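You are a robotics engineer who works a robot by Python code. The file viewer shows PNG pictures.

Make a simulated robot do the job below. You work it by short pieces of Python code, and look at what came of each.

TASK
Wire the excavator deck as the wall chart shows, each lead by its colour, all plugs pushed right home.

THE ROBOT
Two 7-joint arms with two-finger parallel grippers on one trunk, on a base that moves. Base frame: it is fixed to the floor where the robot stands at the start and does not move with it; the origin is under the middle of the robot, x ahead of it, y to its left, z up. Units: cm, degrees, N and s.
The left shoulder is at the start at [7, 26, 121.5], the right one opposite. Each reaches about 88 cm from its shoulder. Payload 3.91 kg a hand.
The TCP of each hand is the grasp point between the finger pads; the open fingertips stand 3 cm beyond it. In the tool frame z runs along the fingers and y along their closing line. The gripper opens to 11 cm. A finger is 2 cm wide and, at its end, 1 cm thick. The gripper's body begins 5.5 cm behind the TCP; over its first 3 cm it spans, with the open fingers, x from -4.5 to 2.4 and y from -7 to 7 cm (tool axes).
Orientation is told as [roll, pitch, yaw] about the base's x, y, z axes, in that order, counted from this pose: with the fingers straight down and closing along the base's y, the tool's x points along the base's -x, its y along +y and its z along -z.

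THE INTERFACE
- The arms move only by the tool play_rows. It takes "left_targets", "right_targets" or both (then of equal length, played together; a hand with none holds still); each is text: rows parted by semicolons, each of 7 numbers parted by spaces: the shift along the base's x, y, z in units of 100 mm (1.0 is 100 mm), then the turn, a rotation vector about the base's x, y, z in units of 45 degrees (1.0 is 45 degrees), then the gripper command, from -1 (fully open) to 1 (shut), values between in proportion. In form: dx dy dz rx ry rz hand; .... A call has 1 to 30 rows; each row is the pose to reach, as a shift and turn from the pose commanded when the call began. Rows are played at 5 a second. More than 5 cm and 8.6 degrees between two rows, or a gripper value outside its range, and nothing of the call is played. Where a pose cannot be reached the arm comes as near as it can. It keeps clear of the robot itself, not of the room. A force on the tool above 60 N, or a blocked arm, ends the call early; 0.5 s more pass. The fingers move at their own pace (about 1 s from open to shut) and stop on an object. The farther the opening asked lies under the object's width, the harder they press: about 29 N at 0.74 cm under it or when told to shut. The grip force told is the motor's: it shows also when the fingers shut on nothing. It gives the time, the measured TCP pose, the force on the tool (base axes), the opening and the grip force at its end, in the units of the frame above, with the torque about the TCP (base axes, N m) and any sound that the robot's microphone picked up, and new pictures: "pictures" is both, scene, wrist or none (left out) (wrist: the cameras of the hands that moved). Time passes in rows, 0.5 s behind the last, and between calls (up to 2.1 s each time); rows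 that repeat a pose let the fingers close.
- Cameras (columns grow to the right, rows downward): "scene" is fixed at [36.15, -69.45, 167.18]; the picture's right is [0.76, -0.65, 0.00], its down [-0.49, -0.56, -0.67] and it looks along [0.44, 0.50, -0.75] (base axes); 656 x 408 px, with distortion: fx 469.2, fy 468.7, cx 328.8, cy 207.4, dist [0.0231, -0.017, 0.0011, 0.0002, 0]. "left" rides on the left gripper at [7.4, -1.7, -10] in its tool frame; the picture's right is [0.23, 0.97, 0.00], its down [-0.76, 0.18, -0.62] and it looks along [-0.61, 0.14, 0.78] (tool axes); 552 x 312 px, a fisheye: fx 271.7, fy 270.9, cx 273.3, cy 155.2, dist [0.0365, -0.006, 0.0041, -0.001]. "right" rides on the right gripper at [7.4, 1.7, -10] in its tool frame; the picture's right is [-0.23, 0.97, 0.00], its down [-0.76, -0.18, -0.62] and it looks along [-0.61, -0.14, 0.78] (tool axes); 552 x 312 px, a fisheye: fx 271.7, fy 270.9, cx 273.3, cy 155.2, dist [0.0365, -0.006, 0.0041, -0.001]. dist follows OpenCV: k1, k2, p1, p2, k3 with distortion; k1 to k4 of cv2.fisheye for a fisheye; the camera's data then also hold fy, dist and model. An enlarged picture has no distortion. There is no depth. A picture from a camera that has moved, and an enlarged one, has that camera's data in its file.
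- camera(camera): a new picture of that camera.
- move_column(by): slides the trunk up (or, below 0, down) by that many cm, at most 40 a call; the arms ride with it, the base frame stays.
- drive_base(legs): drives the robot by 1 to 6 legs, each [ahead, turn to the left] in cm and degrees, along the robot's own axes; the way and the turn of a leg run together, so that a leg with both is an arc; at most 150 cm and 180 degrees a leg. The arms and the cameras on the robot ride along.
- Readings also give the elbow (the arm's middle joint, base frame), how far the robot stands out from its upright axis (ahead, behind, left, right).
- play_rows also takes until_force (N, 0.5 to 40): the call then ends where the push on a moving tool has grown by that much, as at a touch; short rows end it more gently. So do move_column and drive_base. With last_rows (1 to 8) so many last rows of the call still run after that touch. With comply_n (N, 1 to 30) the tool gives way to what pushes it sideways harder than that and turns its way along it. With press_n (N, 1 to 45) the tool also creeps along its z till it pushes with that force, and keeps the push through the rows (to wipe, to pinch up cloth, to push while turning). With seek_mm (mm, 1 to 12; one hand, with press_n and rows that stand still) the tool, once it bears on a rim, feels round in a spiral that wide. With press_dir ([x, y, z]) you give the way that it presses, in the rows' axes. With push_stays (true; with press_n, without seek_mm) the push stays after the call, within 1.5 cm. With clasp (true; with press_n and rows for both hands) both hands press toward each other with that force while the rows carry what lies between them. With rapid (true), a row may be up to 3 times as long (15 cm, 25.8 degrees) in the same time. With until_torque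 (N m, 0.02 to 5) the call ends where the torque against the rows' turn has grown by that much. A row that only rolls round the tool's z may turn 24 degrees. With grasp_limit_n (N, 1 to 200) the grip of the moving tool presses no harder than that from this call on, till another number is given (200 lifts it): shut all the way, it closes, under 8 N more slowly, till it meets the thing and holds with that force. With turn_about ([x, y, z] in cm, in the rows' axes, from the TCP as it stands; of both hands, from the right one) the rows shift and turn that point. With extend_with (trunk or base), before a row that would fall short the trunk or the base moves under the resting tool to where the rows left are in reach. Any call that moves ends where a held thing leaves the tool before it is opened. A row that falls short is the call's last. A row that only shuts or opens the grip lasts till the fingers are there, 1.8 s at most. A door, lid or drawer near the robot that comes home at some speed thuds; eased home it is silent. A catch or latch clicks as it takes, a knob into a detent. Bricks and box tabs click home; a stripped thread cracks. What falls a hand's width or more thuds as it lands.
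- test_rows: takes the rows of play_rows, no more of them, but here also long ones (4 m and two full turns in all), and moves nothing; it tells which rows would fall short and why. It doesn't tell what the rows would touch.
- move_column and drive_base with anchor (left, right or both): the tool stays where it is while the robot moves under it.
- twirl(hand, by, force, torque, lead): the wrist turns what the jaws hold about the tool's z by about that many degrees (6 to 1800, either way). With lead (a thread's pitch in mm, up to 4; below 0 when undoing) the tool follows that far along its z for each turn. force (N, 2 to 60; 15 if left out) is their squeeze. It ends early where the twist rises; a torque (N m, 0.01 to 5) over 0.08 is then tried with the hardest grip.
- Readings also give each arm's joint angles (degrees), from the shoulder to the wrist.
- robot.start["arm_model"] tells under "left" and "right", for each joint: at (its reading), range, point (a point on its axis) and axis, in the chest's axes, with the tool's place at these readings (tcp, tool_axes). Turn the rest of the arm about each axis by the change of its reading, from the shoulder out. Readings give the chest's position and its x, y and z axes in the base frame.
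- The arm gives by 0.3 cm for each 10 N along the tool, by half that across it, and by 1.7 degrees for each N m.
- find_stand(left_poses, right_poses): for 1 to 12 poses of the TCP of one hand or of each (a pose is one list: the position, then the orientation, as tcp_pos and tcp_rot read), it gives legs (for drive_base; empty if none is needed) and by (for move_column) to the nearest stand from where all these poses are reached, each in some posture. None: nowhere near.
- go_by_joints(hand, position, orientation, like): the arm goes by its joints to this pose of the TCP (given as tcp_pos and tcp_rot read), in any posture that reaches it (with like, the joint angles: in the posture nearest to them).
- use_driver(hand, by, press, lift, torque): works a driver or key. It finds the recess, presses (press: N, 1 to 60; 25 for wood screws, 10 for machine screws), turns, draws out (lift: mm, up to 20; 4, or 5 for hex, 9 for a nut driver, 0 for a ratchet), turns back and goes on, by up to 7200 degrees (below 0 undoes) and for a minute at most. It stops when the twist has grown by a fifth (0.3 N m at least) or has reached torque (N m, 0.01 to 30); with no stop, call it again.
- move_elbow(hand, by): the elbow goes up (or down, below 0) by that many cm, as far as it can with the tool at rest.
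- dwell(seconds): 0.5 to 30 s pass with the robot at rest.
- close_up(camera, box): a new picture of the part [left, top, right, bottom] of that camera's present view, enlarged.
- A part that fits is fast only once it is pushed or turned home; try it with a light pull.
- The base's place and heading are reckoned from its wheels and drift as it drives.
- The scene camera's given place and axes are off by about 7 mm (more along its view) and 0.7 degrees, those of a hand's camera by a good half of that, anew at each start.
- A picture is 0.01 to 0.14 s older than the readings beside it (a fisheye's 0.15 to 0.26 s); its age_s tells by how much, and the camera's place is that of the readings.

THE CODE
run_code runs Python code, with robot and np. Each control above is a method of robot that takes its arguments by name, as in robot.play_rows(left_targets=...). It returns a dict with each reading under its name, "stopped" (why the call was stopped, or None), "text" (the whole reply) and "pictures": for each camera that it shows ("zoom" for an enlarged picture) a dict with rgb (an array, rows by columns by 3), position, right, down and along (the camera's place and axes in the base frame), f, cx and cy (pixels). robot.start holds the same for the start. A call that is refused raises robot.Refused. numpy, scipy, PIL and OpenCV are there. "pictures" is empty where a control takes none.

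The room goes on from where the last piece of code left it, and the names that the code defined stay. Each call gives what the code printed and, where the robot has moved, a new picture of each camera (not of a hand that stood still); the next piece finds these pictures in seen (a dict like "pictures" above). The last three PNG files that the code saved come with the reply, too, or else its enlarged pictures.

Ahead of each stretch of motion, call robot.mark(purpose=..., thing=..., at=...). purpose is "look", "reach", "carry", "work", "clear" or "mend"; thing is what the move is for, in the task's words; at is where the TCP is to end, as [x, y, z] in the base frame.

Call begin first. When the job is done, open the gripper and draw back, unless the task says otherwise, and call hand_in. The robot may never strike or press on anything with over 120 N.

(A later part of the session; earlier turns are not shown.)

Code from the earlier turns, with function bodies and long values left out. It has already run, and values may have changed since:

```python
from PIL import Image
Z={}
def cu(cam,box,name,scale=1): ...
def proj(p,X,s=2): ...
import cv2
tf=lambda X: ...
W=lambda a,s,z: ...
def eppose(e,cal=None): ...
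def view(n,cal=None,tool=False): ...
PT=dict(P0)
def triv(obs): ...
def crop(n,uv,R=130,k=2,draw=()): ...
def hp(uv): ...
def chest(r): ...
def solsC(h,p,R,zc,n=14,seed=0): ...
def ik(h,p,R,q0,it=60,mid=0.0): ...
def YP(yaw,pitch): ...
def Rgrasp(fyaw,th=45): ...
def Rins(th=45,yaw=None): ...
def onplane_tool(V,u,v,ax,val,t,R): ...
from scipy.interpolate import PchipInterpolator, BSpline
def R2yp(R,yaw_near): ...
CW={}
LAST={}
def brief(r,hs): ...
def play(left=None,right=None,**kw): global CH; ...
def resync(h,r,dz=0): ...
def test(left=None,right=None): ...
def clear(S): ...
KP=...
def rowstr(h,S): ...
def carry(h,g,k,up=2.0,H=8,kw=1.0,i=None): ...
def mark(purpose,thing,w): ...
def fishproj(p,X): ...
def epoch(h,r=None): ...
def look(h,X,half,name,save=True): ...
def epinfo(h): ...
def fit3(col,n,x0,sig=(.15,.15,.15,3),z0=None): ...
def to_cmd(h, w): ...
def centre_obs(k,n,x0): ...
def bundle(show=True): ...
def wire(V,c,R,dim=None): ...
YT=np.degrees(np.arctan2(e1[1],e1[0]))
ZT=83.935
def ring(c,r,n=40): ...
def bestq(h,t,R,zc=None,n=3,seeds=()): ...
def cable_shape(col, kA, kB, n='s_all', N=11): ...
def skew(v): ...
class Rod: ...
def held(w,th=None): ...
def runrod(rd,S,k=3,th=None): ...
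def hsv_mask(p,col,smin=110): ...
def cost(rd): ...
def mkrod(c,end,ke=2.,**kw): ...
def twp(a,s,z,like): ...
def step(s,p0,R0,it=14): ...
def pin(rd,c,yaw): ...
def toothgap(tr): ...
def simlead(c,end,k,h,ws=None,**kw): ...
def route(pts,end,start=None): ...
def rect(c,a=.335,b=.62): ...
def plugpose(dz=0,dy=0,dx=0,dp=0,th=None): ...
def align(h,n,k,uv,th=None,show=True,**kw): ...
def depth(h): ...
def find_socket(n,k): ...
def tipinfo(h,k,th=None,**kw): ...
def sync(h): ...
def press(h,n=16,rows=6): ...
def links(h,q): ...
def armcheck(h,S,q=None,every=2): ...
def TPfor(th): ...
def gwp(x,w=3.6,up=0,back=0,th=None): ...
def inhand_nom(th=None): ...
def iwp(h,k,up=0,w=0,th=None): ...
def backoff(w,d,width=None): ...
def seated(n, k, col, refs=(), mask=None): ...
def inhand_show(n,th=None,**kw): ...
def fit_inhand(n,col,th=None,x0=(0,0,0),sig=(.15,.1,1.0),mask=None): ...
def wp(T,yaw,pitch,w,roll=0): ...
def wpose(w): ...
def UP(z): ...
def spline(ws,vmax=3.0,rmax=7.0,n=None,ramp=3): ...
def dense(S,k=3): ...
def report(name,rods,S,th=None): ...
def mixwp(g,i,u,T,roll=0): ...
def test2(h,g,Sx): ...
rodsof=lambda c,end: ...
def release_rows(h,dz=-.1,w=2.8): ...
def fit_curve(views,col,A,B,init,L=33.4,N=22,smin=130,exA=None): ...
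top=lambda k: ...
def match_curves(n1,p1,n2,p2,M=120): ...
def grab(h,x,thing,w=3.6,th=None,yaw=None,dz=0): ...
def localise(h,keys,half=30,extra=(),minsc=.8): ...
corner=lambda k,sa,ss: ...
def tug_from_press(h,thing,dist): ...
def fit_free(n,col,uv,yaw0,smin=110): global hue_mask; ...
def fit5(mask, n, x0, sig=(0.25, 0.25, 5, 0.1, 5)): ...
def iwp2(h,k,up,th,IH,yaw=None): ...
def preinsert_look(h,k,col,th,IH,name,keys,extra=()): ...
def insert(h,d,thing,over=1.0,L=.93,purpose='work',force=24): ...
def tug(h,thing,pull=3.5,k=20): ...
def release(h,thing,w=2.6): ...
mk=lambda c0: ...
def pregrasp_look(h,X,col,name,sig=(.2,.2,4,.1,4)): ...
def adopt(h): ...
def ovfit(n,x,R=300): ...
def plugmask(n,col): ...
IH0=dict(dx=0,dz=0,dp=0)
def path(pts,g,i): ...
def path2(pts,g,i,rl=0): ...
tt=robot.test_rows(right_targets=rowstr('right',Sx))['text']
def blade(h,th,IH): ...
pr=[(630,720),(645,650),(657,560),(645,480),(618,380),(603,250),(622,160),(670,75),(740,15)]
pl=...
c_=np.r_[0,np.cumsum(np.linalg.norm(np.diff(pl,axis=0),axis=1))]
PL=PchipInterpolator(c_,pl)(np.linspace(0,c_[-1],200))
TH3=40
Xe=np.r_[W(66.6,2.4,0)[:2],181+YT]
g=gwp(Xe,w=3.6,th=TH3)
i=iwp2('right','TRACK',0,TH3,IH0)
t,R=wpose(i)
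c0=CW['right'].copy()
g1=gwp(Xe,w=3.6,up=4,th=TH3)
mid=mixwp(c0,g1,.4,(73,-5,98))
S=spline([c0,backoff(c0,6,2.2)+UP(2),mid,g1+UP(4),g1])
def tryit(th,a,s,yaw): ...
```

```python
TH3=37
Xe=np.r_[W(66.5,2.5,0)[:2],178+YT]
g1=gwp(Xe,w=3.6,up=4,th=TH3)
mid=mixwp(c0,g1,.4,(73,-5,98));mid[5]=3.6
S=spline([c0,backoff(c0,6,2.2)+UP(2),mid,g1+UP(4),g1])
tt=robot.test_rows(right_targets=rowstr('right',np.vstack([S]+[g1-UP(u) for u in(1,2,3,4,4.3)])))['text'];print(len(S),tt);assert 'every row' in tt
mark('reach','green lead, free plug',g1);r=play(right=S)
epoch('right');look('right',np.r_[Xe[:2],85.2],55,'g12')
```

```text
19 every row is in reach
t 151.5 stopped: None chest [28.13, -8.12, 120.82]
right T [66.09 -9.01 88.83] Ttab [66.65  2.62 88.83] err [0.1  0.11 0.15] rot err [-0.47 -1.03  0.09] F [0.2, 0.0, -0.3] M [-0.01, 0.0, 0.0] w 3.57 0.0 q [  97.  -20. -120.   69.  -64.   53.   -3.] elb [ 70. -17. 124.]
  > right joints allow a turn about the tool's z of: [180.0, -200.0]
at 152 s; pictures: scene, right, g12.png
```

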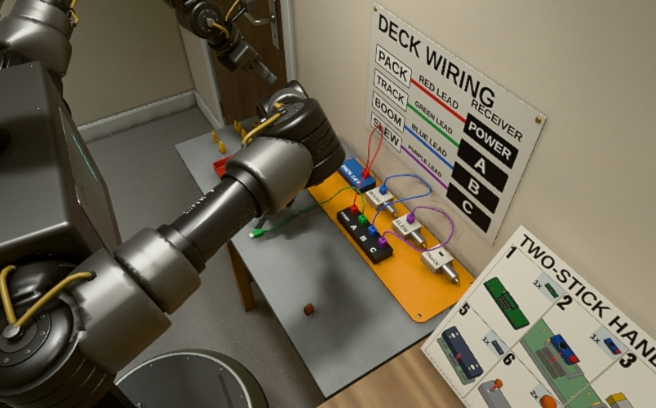

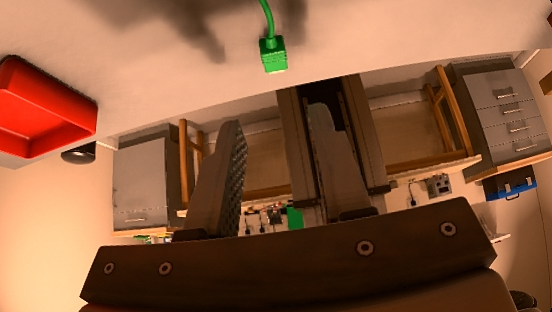

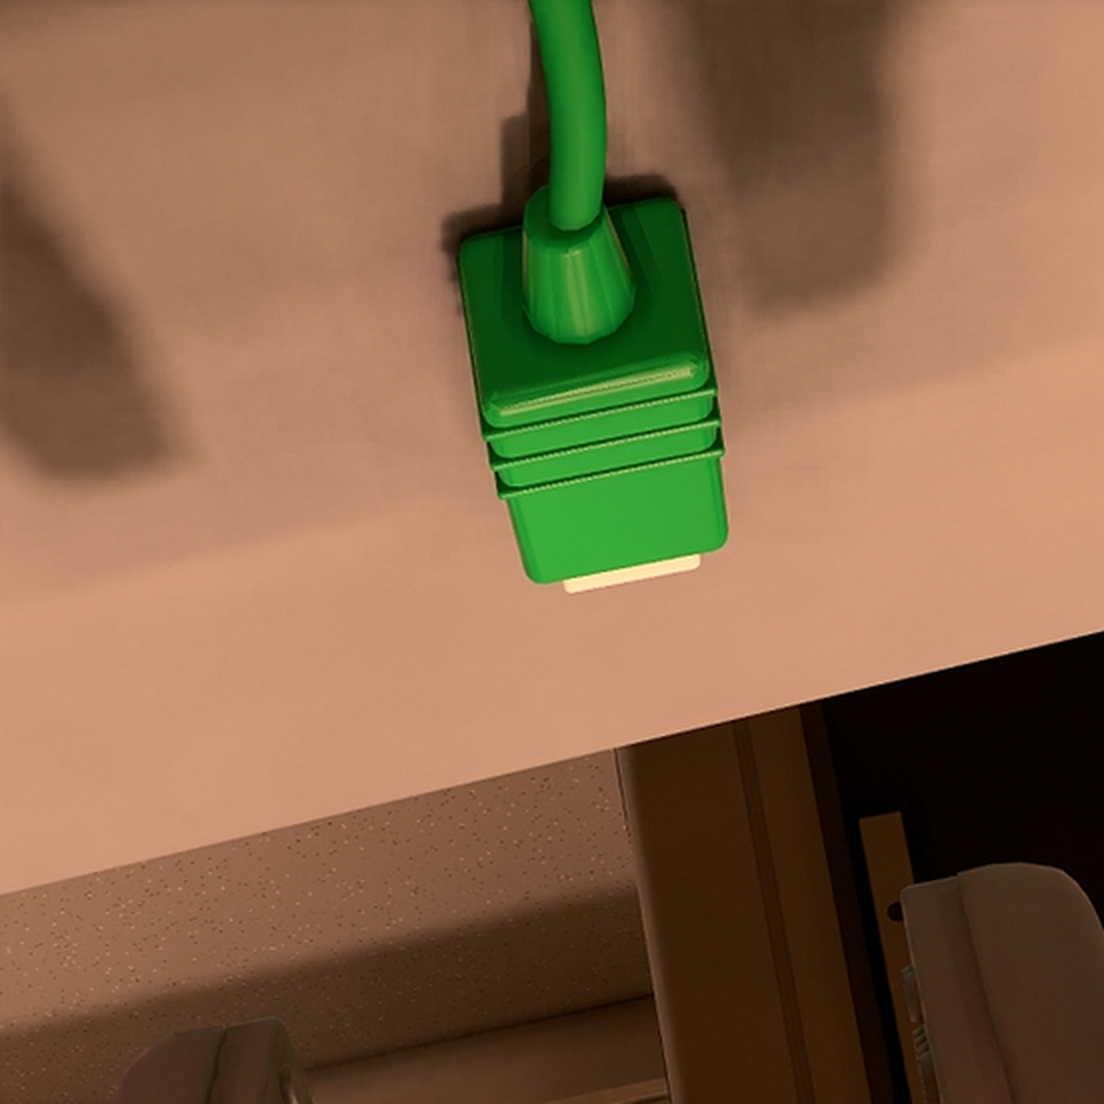

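```python
cu('scene',[228,210,290,258],'s17',2)
X=fit_free('s17','green',(610,390),175)
x5=pregrasp_look('right',X,'green','g12')
adopt('right');g=gwp(x5[:3],w=3.57,th=TH3);g[2]+=x5[3]-ZT;print(g,CW['right'])
test(right=spline([CW['right'],g+UP(1.2),g-UP(.2)],vmax=1.0,ramp=2))
```

```text
s17 4025.2 926.1 -22.4 (412, 656, 3)
[ 66.63  -9.71 166.39] [67.3   2.02  0.  ] yaw 176.40462346149786
[ 66.9   -9.91 164.75  83.89   4.63] [ 0.28 -0.2  -1.64 -0.04]
[ 66.97  -9.93  84.63 164.75 -37.     3.57   0.  ] [ 66.11  -9.1   88.8  167.88 -35.96   3.6    0.29]
every row is in reach
at 152 s; pictures: scene, s17.png, ov.png
```

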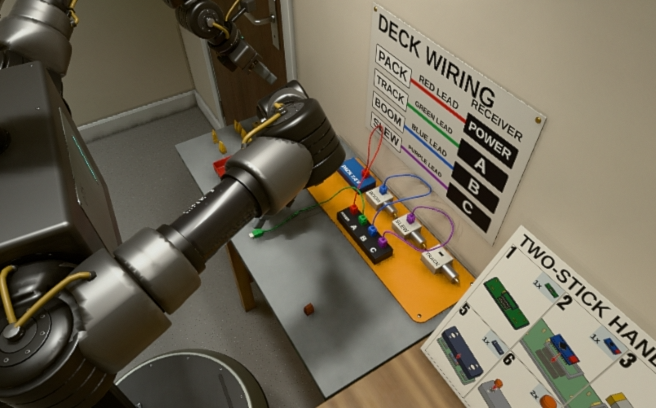

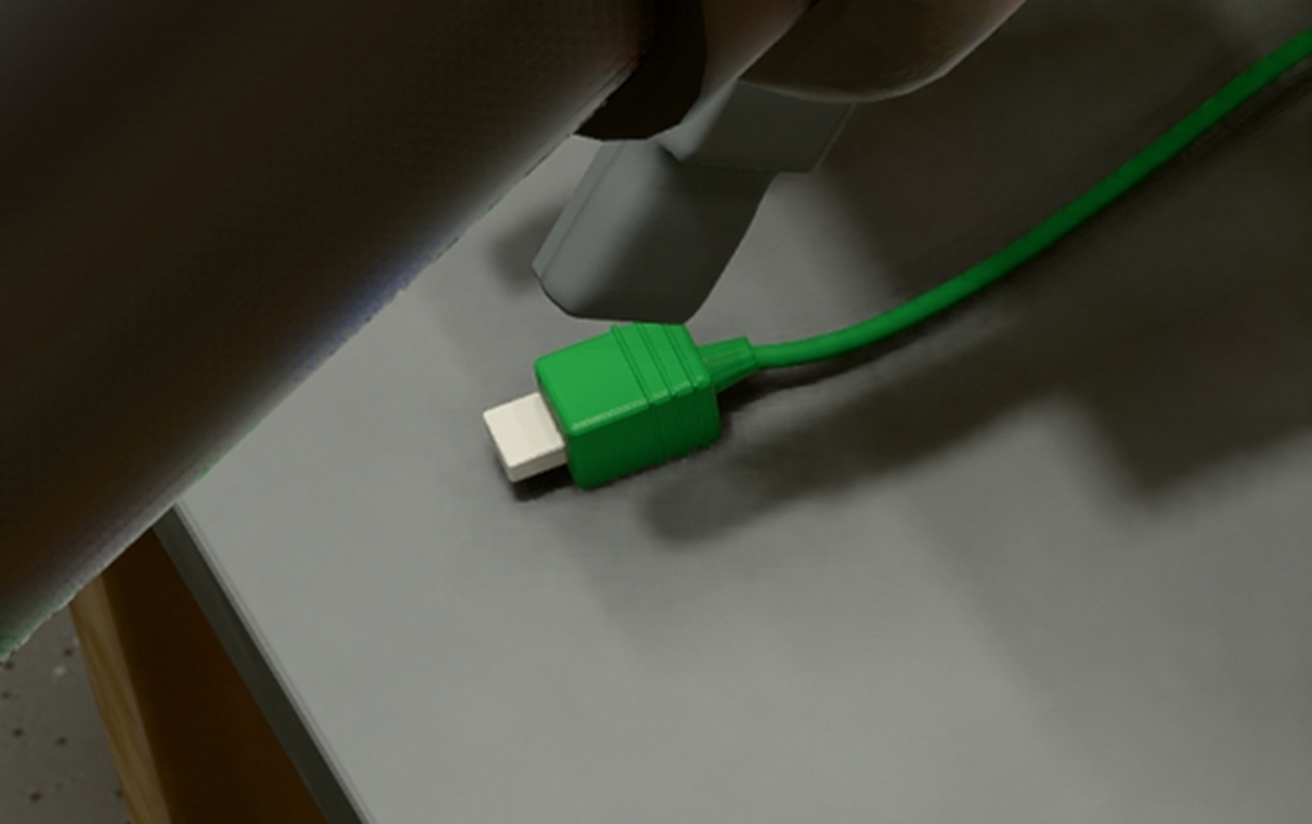

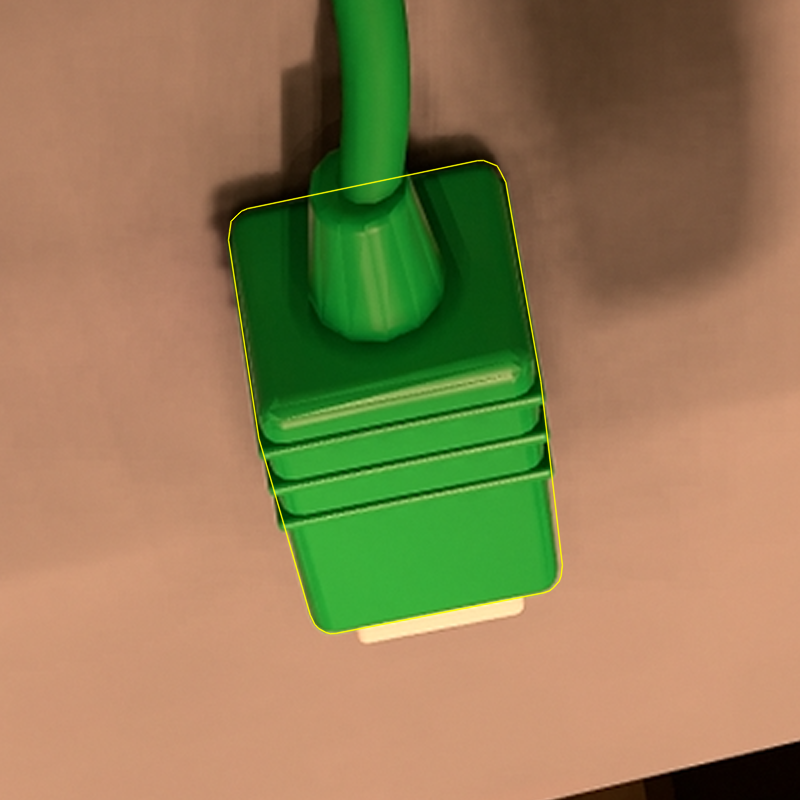

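```python
def plugmask(n,col):
    im=cv2.resize(np.asarray(Z[n]['rgb']),None,fx=2,fy=2,interpolation=cv2.INTER_CUBIC).astype(float);R,G,B=im[...,0],im[...,1],im[...,2]
    return {'blue':B>R*.85+3,'green':G>R*1.35+8,'purple':((B>G*1.55+16)&(R>G*1.3))|((B>G+25)&(R>150))}[col]
x5,uv=fit5(plugmask('g12','green'),'g12',X,(.25,.25,4,.15,3));print(x5);Image.fromarray(crop('g12',uv.mean(0),R=300,k=1,draw=[(uv,(255,255,0))])).save('ov.png')
```

```text
[ 66.78  -9.88 164.71  83.8    3.93]
at 152 s; pictures: ov.png
```

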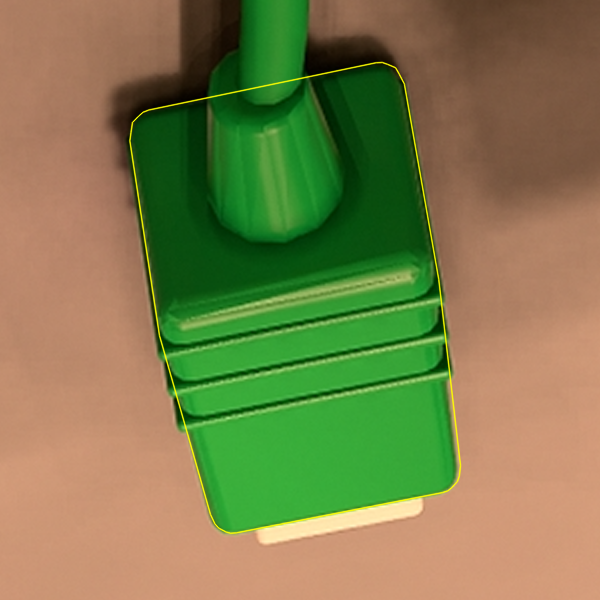

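```python
x=x5[:4].copy();x[3]=83.9;x[0]+=.02
r=grab('right',x,'green lead, second plug',w=3.57,th=TH3)
e=epoch('right');t,R=eppose(e);look('right',t+3*R[:,2],50,'h12',False)
IH=fit_inhand('h12','green',TH3,x0=(0,0,2),sig=(.12,.1,2.5),mask=plugmask('h12','green'));inhand_show('h12',th=TH3,**IH)
cu('scene',[330,150,490,290],'s18',2)
epoch('left',LAST['right']);look('left',W(91,-14,92),80,'l18')
```

```text
t 154.1 stopped: None chest [28.1, -8.12, 120.82]
right T [67.03 -9.91 84.72] Ttab [67.73  1.9  84.72] err [ 0.16 -0.01  0.08] rot err [ 0.1   0.08 -0.07] F [0.9, 0.8, 4.0] M [0.0, 0.04, 0.01] w 1.33 28.2 q [  92.  -19. -123.   64.  -62.   53.   -4.] elb [ 70. -18. 120.]
  > left_mean force: [-0.1, -0.02, -0.06]
  > right_mean force: [0.58, 0.07, 3.78]
  > right joints allow a turn about the tool's z of: [190.0, -200.0]
in hand dx,dz,dp [0.13 0.21 3.03]
s18 1378.3 89.9 168.8 (412, 656, 3)
at 154 s; pictures: scene, right, ih.png, s18.png, l18.png
```

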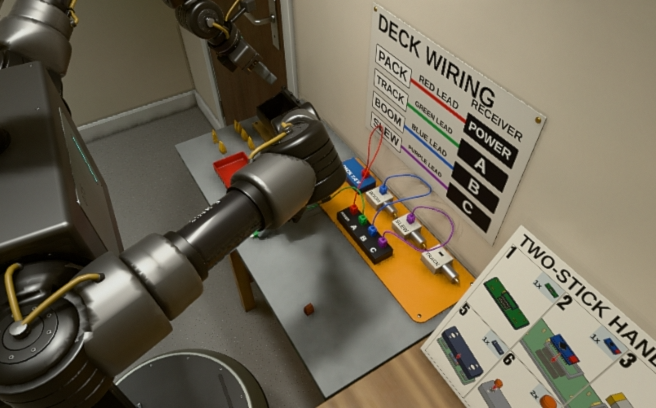

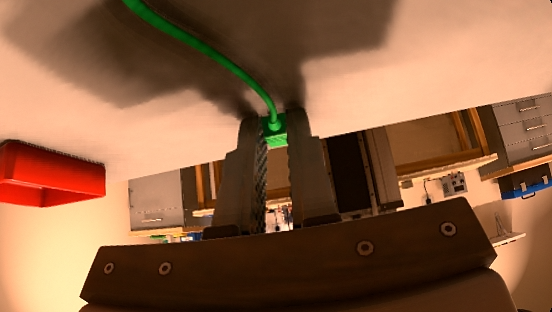

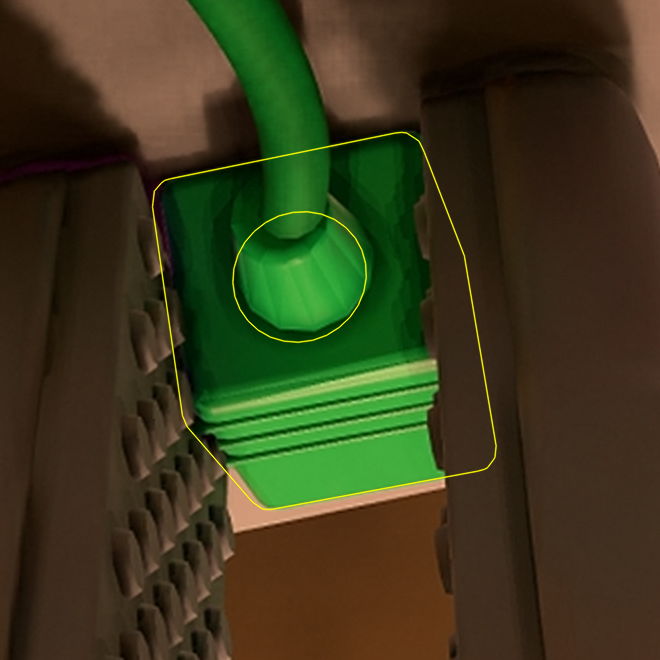

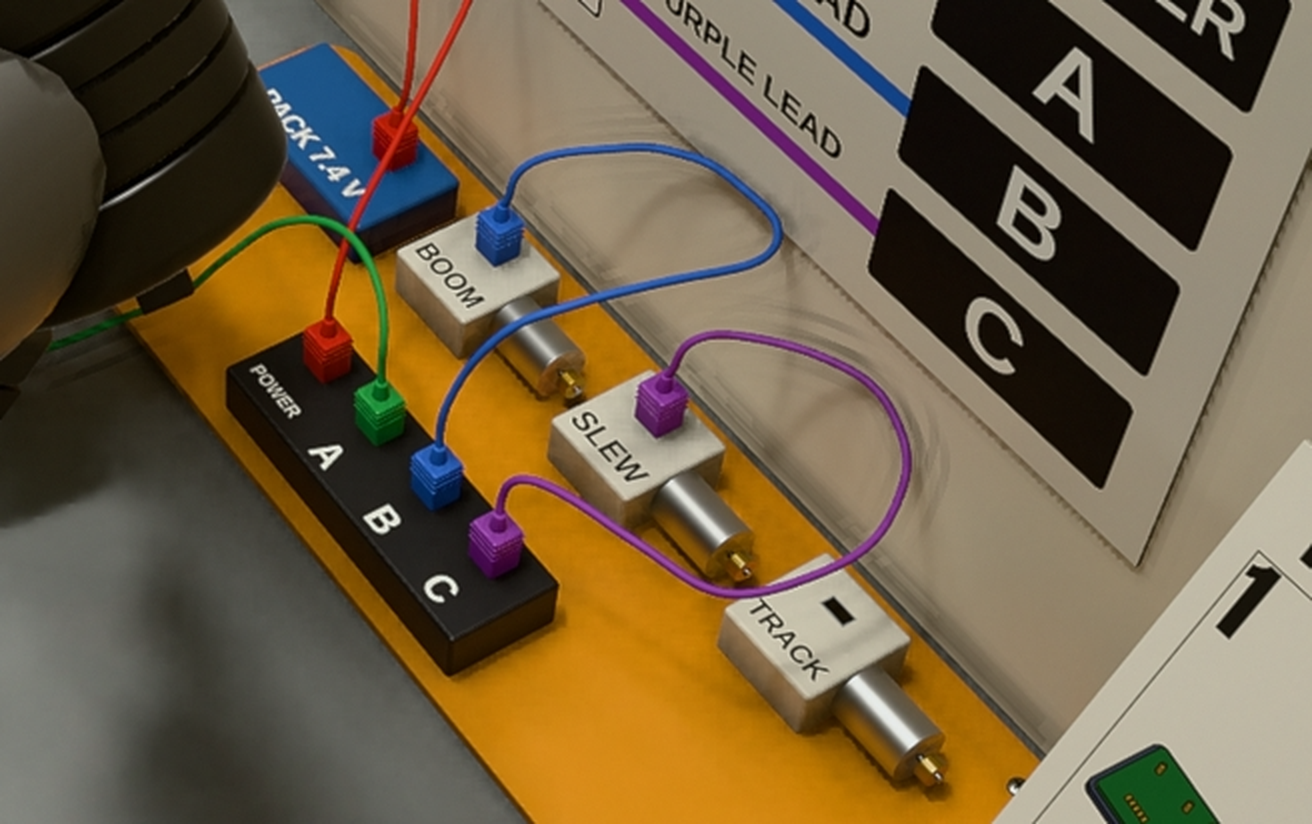

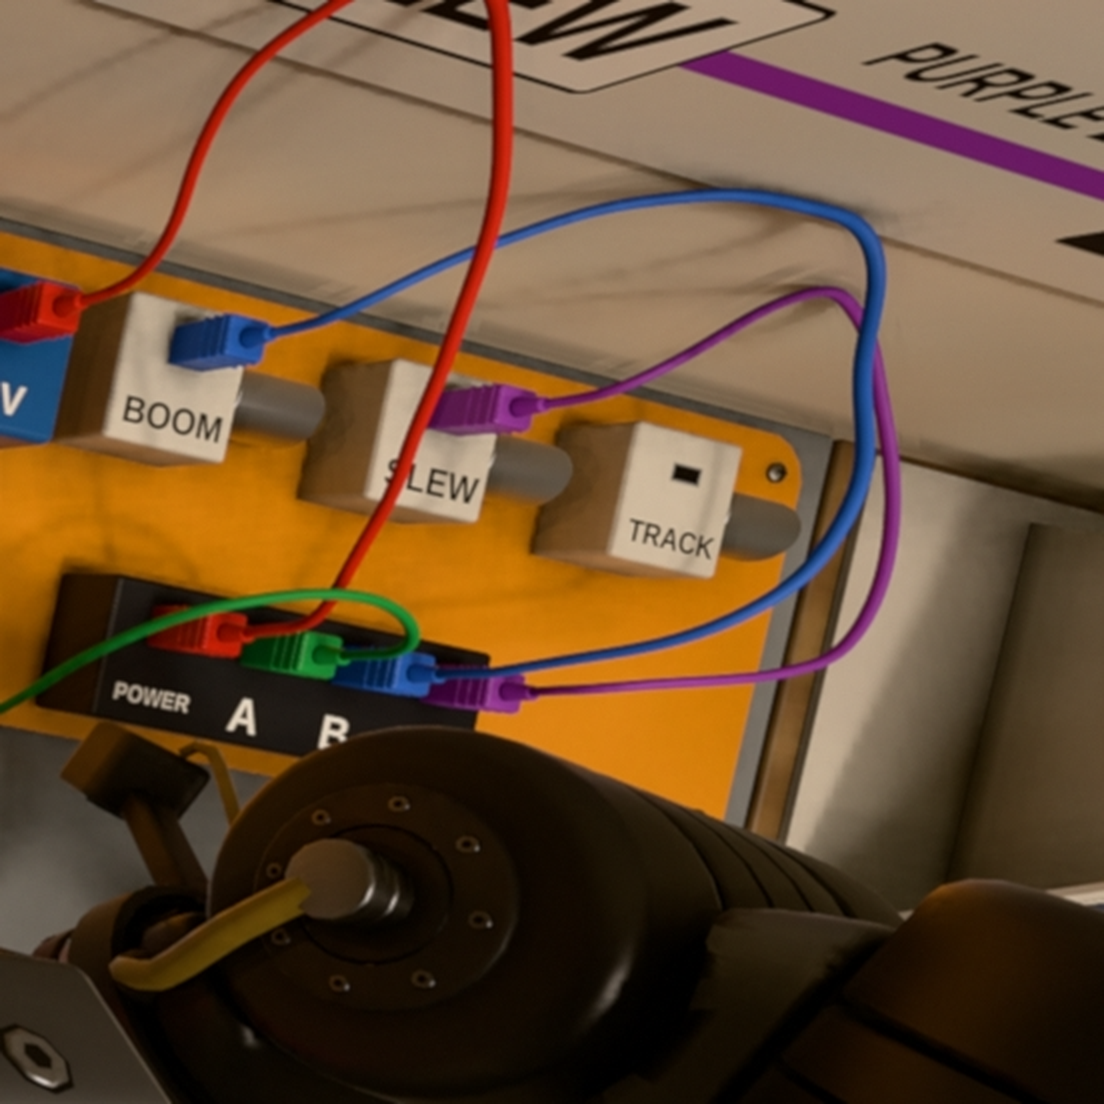

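```python
IH=dict(dx=.1,dz=.19,dp=2.0)
adopt('right');g=CW['right'].copy();i=iwp2('right','TRACK',3.2,TH3,IH)
ws=[g,g+UP(5)]
for u,T,dy in((.15,(69,-3,97),0),(.55,(73,-21,101),-2),(.9,(87,-30,97.5),-7),(1,(95,-29.6,91.5),-6),(1,(96.6,-28.6,89.9),-2)):
    w=mixwp(g,i,u,T);w[3]+=dy;ws.append(w)
S=spline(ws+[i],vmax=2.6,rmax=6.8);print(len(S));test(right=S);armcheck('right',S,every=1)
test(right=np.vstack([S[1::2],i,i-UP(2),i-UP(4.2)]))
```

```text
axis [ 0. -0. -1.] finger corner above the rim at home 0.37
26
every row is in reach
  T [67.7  1.8 85.3] [165. -37.   0.  -0.] hand a<84.6 s -6.0..8.5 z>84.7 arm a<86.4 z>94.0 [  92.  -19. -123.   64.  -63.   53.   -4.] 0.0
  T [67.7  1.7 86.6] [165. -37.   0.  -0.] hand a<84.5 s -6.1..8.4 z>86.0 arm a<86.3 z>95.3 [  94.  -18. -121.   66.  -63.   53.   -3.] 0.0
  T [67.8  1.3 88.5] [165. -36.   0.  -0.] hand a<84.5 s -6.5..8.0 z>87.9 arm a<86.1 z>97.4 [  96.  -16. -119.   69.  -64.   51.   -2.] 0.0
  T [68.1  0.3 90.8] [165. -33.   0.  -0.] hand a<84.5 s -7.4..7.1 z>90.2 arm a<85.6 z>100.1 [  99.  -13. -116.   75.  -65.   49.    0.] 0.0
  T [68.5 -1.1 92.8] [165. -30.   0.  -0.] hand a<84.3 s -8.8..5.7 z>92.3 arm a<84.8 z>102.7 [ 102.  -10. -113.   81.  -66.   45.    3.] 0.0
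  T [68.9 -2.9 94.6] [165. -25.   0.  -0.] hand a<84.1 s -10.5..3.9 z>94.1 arm a<83.8 z>105.0 [ 105.   -6. -111.   87.  -66.   41.    5.] 0.0
  T [69.4 -5.  96. ] [165. -21.   0.  -0.] hand a<83.8 s -12.6..1.9 z>95.6 arm a<82.7 z>106.9 [ 107.   -3. -109.   94.  -66.   37.    8.] 0.0
  T [69.9 -7.3 97.1] [165. -16.   0.  -0.] hand a<83.4 s -14.8..-0.4 z>96.8 arm a<81.4 z>108.5 [ 110.    1. -108.  100.  -66.   32.   10.] 0.0
  T [70.6 -9.7 98. ] [165. -11.   0.  -0.] hand a<83.1 s -17.1..-2.7 z>97.8 arm a<80.2 z>109.7 [ 112.    5. -108.  106.  -66.   28.   11.] 0.0
  T [ 71.3 -12.2  98.7] [165.  -6.   0.  -0.] hand a<82.7 s -19.5..-5.1 z>98.6 arm a<79.0 z>110.7 [ 114.    8. -109.  111.  -66.   23.   13.] 0.0
  T [ 72.2 -14.7  99.3] [165.  -0.   0.  -0.] hand a<82.3 s -21.9..-7.5 z>99.3 arm a<77.8 z>111.3 [ 116.   11. -109.  116.  -66.   18.   13.] 0.0
  T [ 73.3 -17.1  99.6] [165.   5.   0.  -0.] hand a<82.1 s -24.3..-9.9 z>99.5 arm a<76.9 z>111.5 [ 118.   14. -111.  120.  -67.   12.   14.] 0.0
  T [ 74.7 -19.5  99.7] [165.  11.   0.  -0.] hand a<82.0 s -26.6..-12.1 z>99.6 arm a<76.1 z>111.5 [ 119.   17. -112.  123.  -67.    6.   14.] 0.0
  T [ 76.4 -21.7  99.7] [165.  16.   0.   0.] hand a<82.1 s -28.7..-14.2 z>99.4 arm a<76.3 z>111.0 [ 119.   20. -114.  125.  -67.   -1.   13.] 0.0
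  T [ 78.3 -23.7  99.4] [164.  22.   0.   0.] hand a<82.5 s -30.6..-16.1 z>99.0 arm a<76.7 z>110.2 [ 118.   22. -116.  126.  -68.   -8.   12.] 0.0
  T [ 80.5 -25.4  98.9] [164.  27.   0.   0.] hand a<83.3 s -32.2..-17.6 z>98.5 arm a<77.5 z>109.1 [ 117.   23. -118.  125.  -68.  -16.   10.] 0.0
  T [ 82.7 -26.9  98.3] [164.  32.   0.   0.] hand a<84.2 s -33.5..-18.9 z>97.8 arm a<78.5 z>107.8 [ 115.   25. -119.  124.  -67.  -23.    8.] 0.0
  T [ 85.  -28.   97.5] [163.  37.   0.   0.] hand a<86.1 s -34.6..-20.0 z>96.9 arm a<79.7 z>106.2 [ 112.   26. -120.  122.  -66.  -30.    5.] 0.0
  T [ 87.4 -28.9  96.5] [163.  41.   0.   0.] hand a<88.4 s -35.4..-20.8 z>95.8 arm a<81.1 z>104.4 [ 109.   27. -120.  119.  -64.  -36.    0.] 0.0
  T [ 89.6 -29.4  95.2] [163.  44.   0.   0.] hand a<90.6 s -35.9..-21.3 z>94.5 arm a<82.7 z>102.5 [ 105.   29. -119.  115.  -61.  -41.   -6.] 0.0
  T [ 91.8 -29.6  93.8] [164.  47.   0.   0.] hand a<92.8 s -36.1..-21.5 z>93.1 arm a<84.3 z>100.5 [ 100.   30. -117.  111.  -57.  -46.  -14.] 0.0
  T [ 93.9 -29.4  92.2] [165.  49.   0.   0.] hand a<94.8 s -36.0..-21.4 z>91.5 arm a<85.9 z>98.5 [  96.   31. -115.  106.  -50.  -48.  -23.] 0.0
  T [ 95.8 -28.6  90.7] [167.  51.   0.   0.] hand a<96.6 s -35.3..-21.0 z>90.0 arm a<87.6 z>96.7 [  92.   31. -114.  102.  -42.  -49.  -34.] 0.0
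  T [ 96.5 -26.8  90.7] [169.  51.   0.   0.] hand a<97.2 s -33.7..-19.5 z>89.9 arm a<88.2 z>96.6 [  90.   29. -111.  100.  -41.  -48.  -37.] 0.0
  T [ 96.6 -25.5  91.1] [170.  51.   0.   0.] hand a<97.3 s -32.5..-18.4 z>90.3 arm a<88.3 z>97.0 [  89.   29. -109.  100.  -43.  -49.  -37.] 0.0
  T [ 96.6 -24.9  91.3] [170.  51.   0.   0.] hand a<97.3 s -31.9..-17.9 z>90.5 arm a<88.3 z>97.2 [  88.   28. -107.  100.  -44.  -49.  -38.] 0.0
every row is in reach
at 154 s; pictures: scene
```

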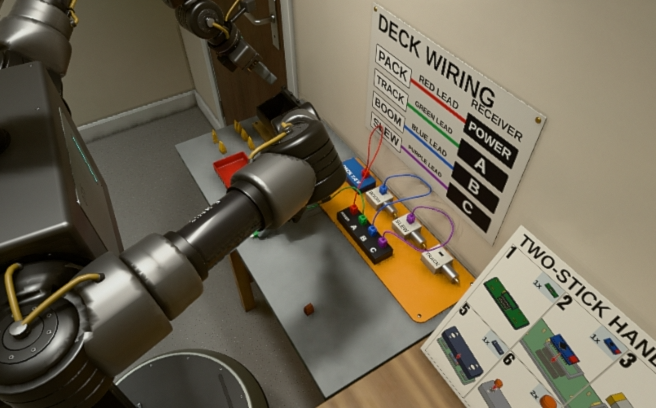

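```python
mark('carry','green lead, plug to TRACK',i);r=play(right=S)
e=epoch('right');t,R=eppose(e);look('right',t+3*R[:,2]-[0,0,1.5],55,'p12')
d=align('right','p12','TRACK',proj(view('p12'),PT['TRACK']),th=TH3,**IH)
```

```text
t 159.8 stopped: None chest [27.98, -8.16, 121.24]
right T [ 90.72 -41.33  91.35] Ttab [ 96.53 -24.93  91.35] err [-0.11 -0.04  0.04] rot err [ 0.09 -0.22 -0.03] F [-0.6, -0.7, 0.1] M [0.0, 0.02, 0.04] w 1.33 28.6 q [  97.   24. -123.  100.  -38.  -46.  -29.] elb [ 68. -45. 124.]
  > right joints allow a turn about the tool's z of: [360.0, -160.0]
socket vs map [0. 0. 0.] tip - socket [-0.09 -0.1   2.27] axis [ 0.  0. -1.] wide [-0. -1. -0.]
at 160 s; pictures: scene, right, p12.png, ov.png
```

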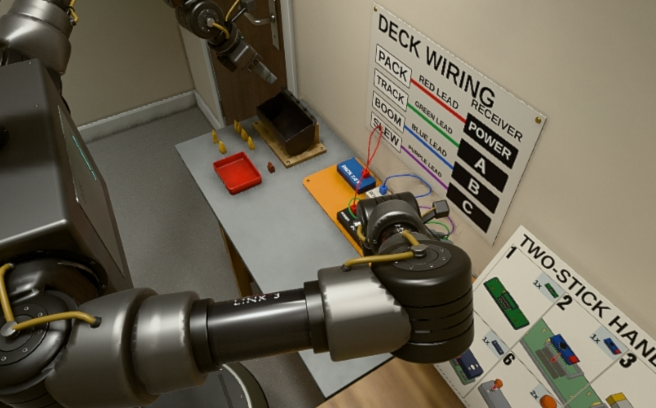

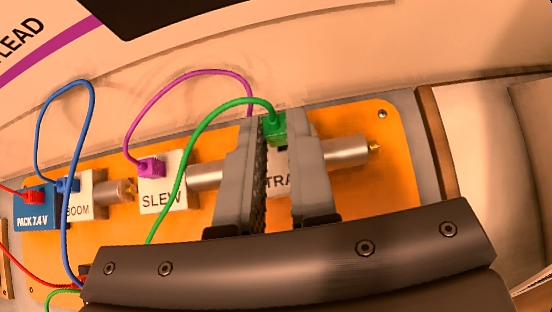

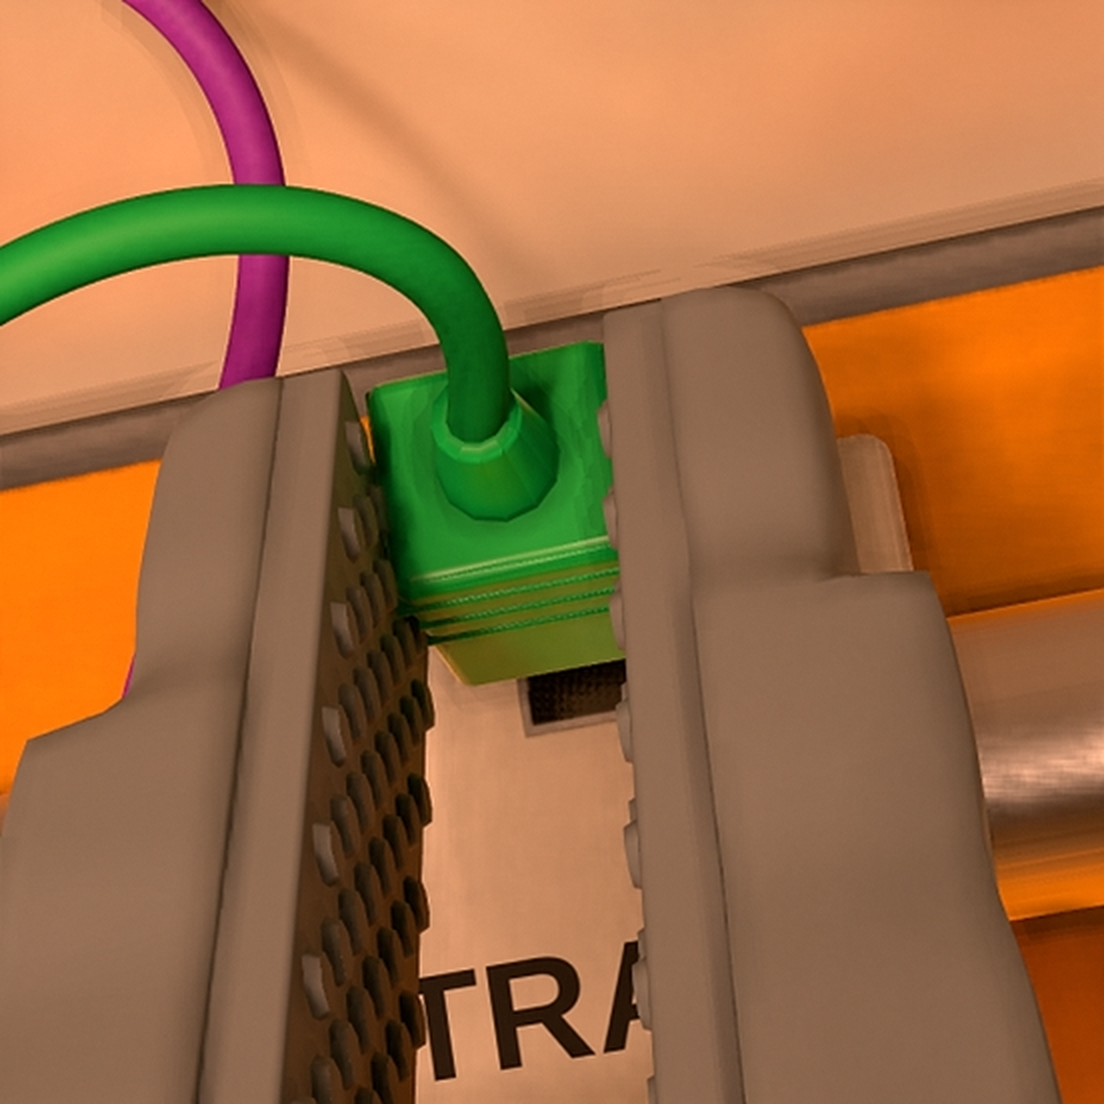

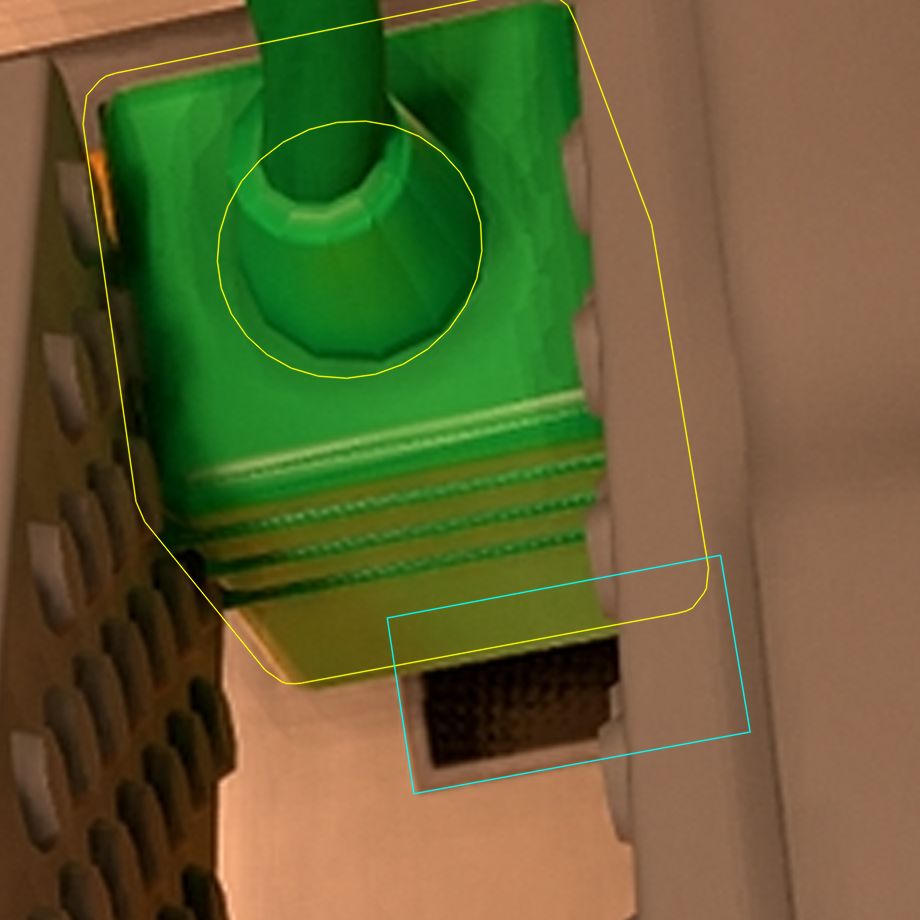

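```python
localise('right',[],extra=[('p12',(526,738),corner('TRACK',-1,1))])
epoch('left',LAST['right']);look('left',PT['TRACK']+[0,0,1.7],16,'l19',False)
bl,bo=blade('right',TH3,IH);V=view('l19')
Image.fromarray(crop('l19',proj(V,PT['TRACK']+[0,0,1.7]),R=450,k=1,draw=[(hp(proj(V,bl)),(255,255,0)),(hp(proj(V,bo)),(255,255,0)),(proj(V,rect(PT['TRACK'])),(0,255,255))])).save('ov.png')
im=cv2.resize(np.asarray(Z['p12']['rgb']),None,fx=2,fy=2,interpolation=cv2.INTER_CUBIC).astype(float)
m=im[...,1]>im[...,0]*.93
I3=fit_inhand('p12','green',TH3,x0=(.2,.2,2),sig=(.25,.1,2),mask=m);inhand_show('p12',th=TH3,**I3)
for I in(IH,I3):tipinfo('right','TRACK',th=TH3,**I)
```

```text
localised by ['x'] shift [ 0.01  0.02  0.    0.   -0.    0.  ] res(cm) [-0. -0.]
in hand dx,dz,dp [0.17 0.19 1.82]
tip - socket [-0.08 -0.08  2.28]  body front above the rim 3.21 axis [ 0.  0. -1.]
tip - socket [-0.09 -0.08  2.2 ]  body front above the rim 3.13 axis [ 0.  0. -1.]
at 160 s; pictures: ov.png, ih.png
```

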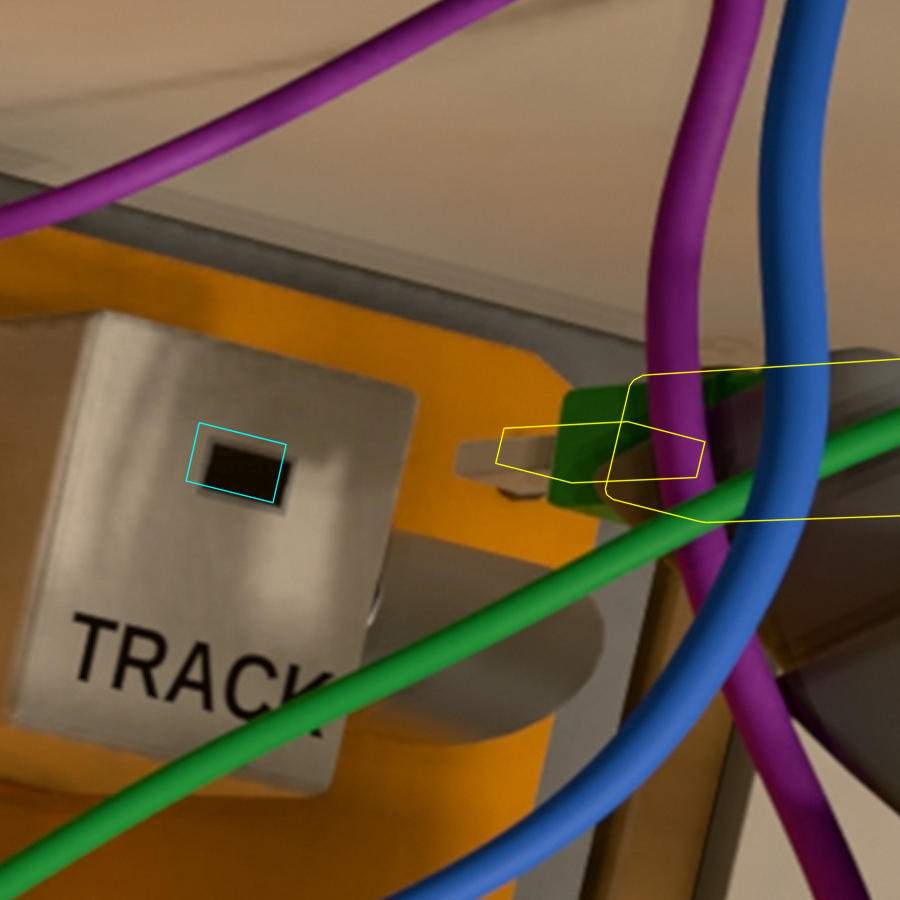

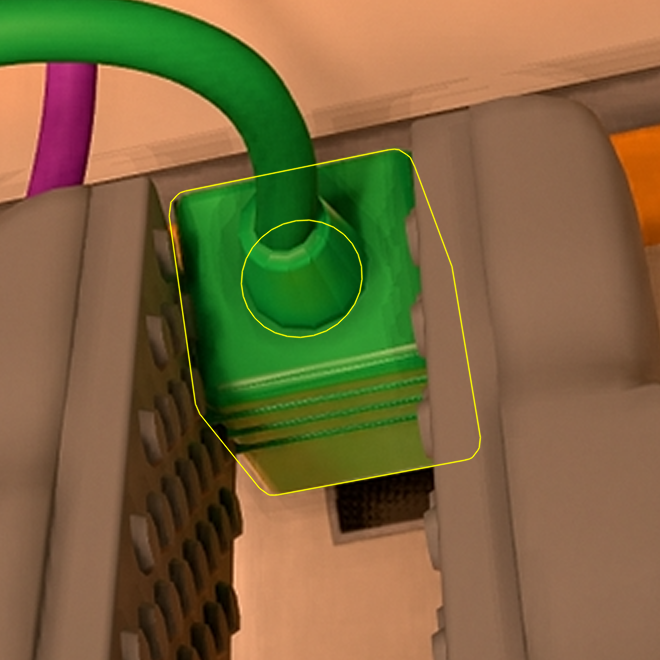

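```python
I4=fit_inhand('p12','green',TH3,x0=(.52,.06,3),sig=(.03,.15,3),mask=m);inhand_show('p12',th=TH3,**I4)
d=tipinfo('right','TRACK',th=TH3,**I4)
bl,bo=blade('right',TH3,I4);V=view('l19');o=np.array([10,14])
Image.fromarray(crop('l19',proj(V,PT['TRACK']+[0,0,1.7]),R=450,k=1,draw=[(hp(proj(V,bl))+o,(255,255,0)),(hp(proj(V,bo))+o,(255,255,0)),(proj(V,rect(PT['TRACK']))+o,(0,255,255))])).save('ov.png')
```

```text
in hand dx,dz,dp [0.52 0.06 0.02]
tip - socket [-0.03 -0.08  1.86]  body front above the rim 2.79 axis [-0.03  0.   -1.  ]
at 160 s; pictures: ih.png, ov.png
```

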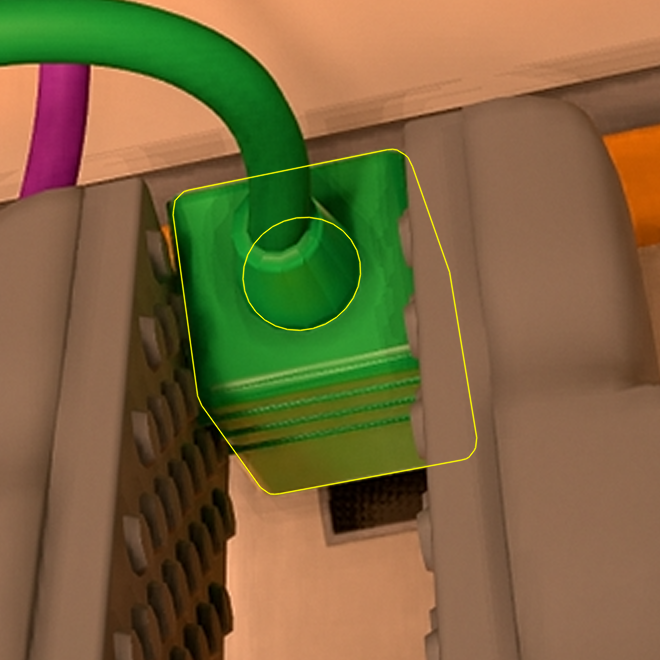

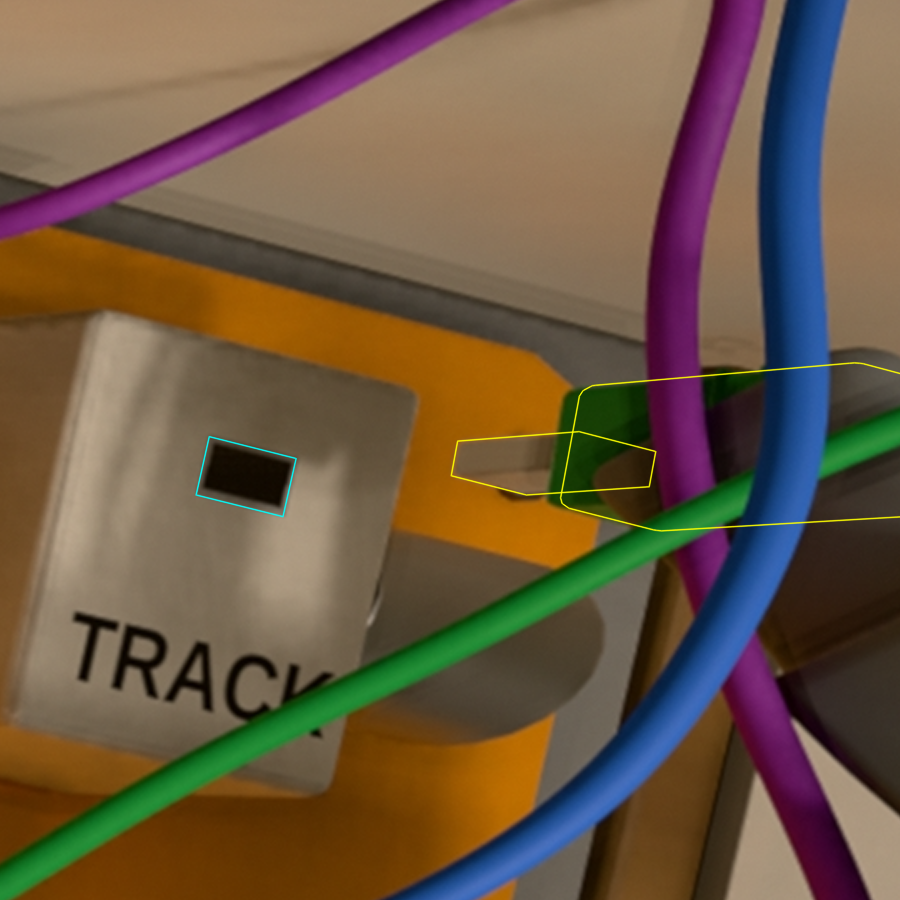

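```python
IH=I4
r=insert('right',np.array([-.03,-.06,1.84]),'green lead, plug into TRACK',over=.9,force=22)
e=epoch('right');t,R=eppose(e);look('right',t+3*R[:,2]-[0,0,.5],55,'q12')
d=tipinfo('right','TRACK',th=TH3,**IH)
epoch('left',LAST['right']);look('left',PT['TRACK']+[0,0,1],16,'l20')
```

```text
t 163.6 stopped: None chest [27.81, -7.97, 120.93]
right T [ 90.64 -41.33  88.53] Ttab [ 96.44 -24.93  88.53] err [-0.14 -0.02  0.88] rot err [-0.23 -1.31 -0.24] F [-1.9, -2.3, 18.2] M [-0.15, -0.36, -0.04] w 1.33 28.5 q [  94.   23. -124.   98.  -32.  -49.  -32.] elb [ 69. -45. 121.]
  > left_mean force: [0.37, -0.12, 0.33]
  > right_mean force: [-1.43, -2.16, 17.79]
  > right joints allow a turn about the tool's z of: [360.0, -150.0]
  > heard: snap
from home (a,s,z): [-0.12 -0.07 -0.05]
tip - socket [-0.05 -0.02 -1.02]  body front above the rim -0.09 axis [-0.01  0.   -1.  ]
at 164 s; pictures: scene, right, q12.png, l20.png
```

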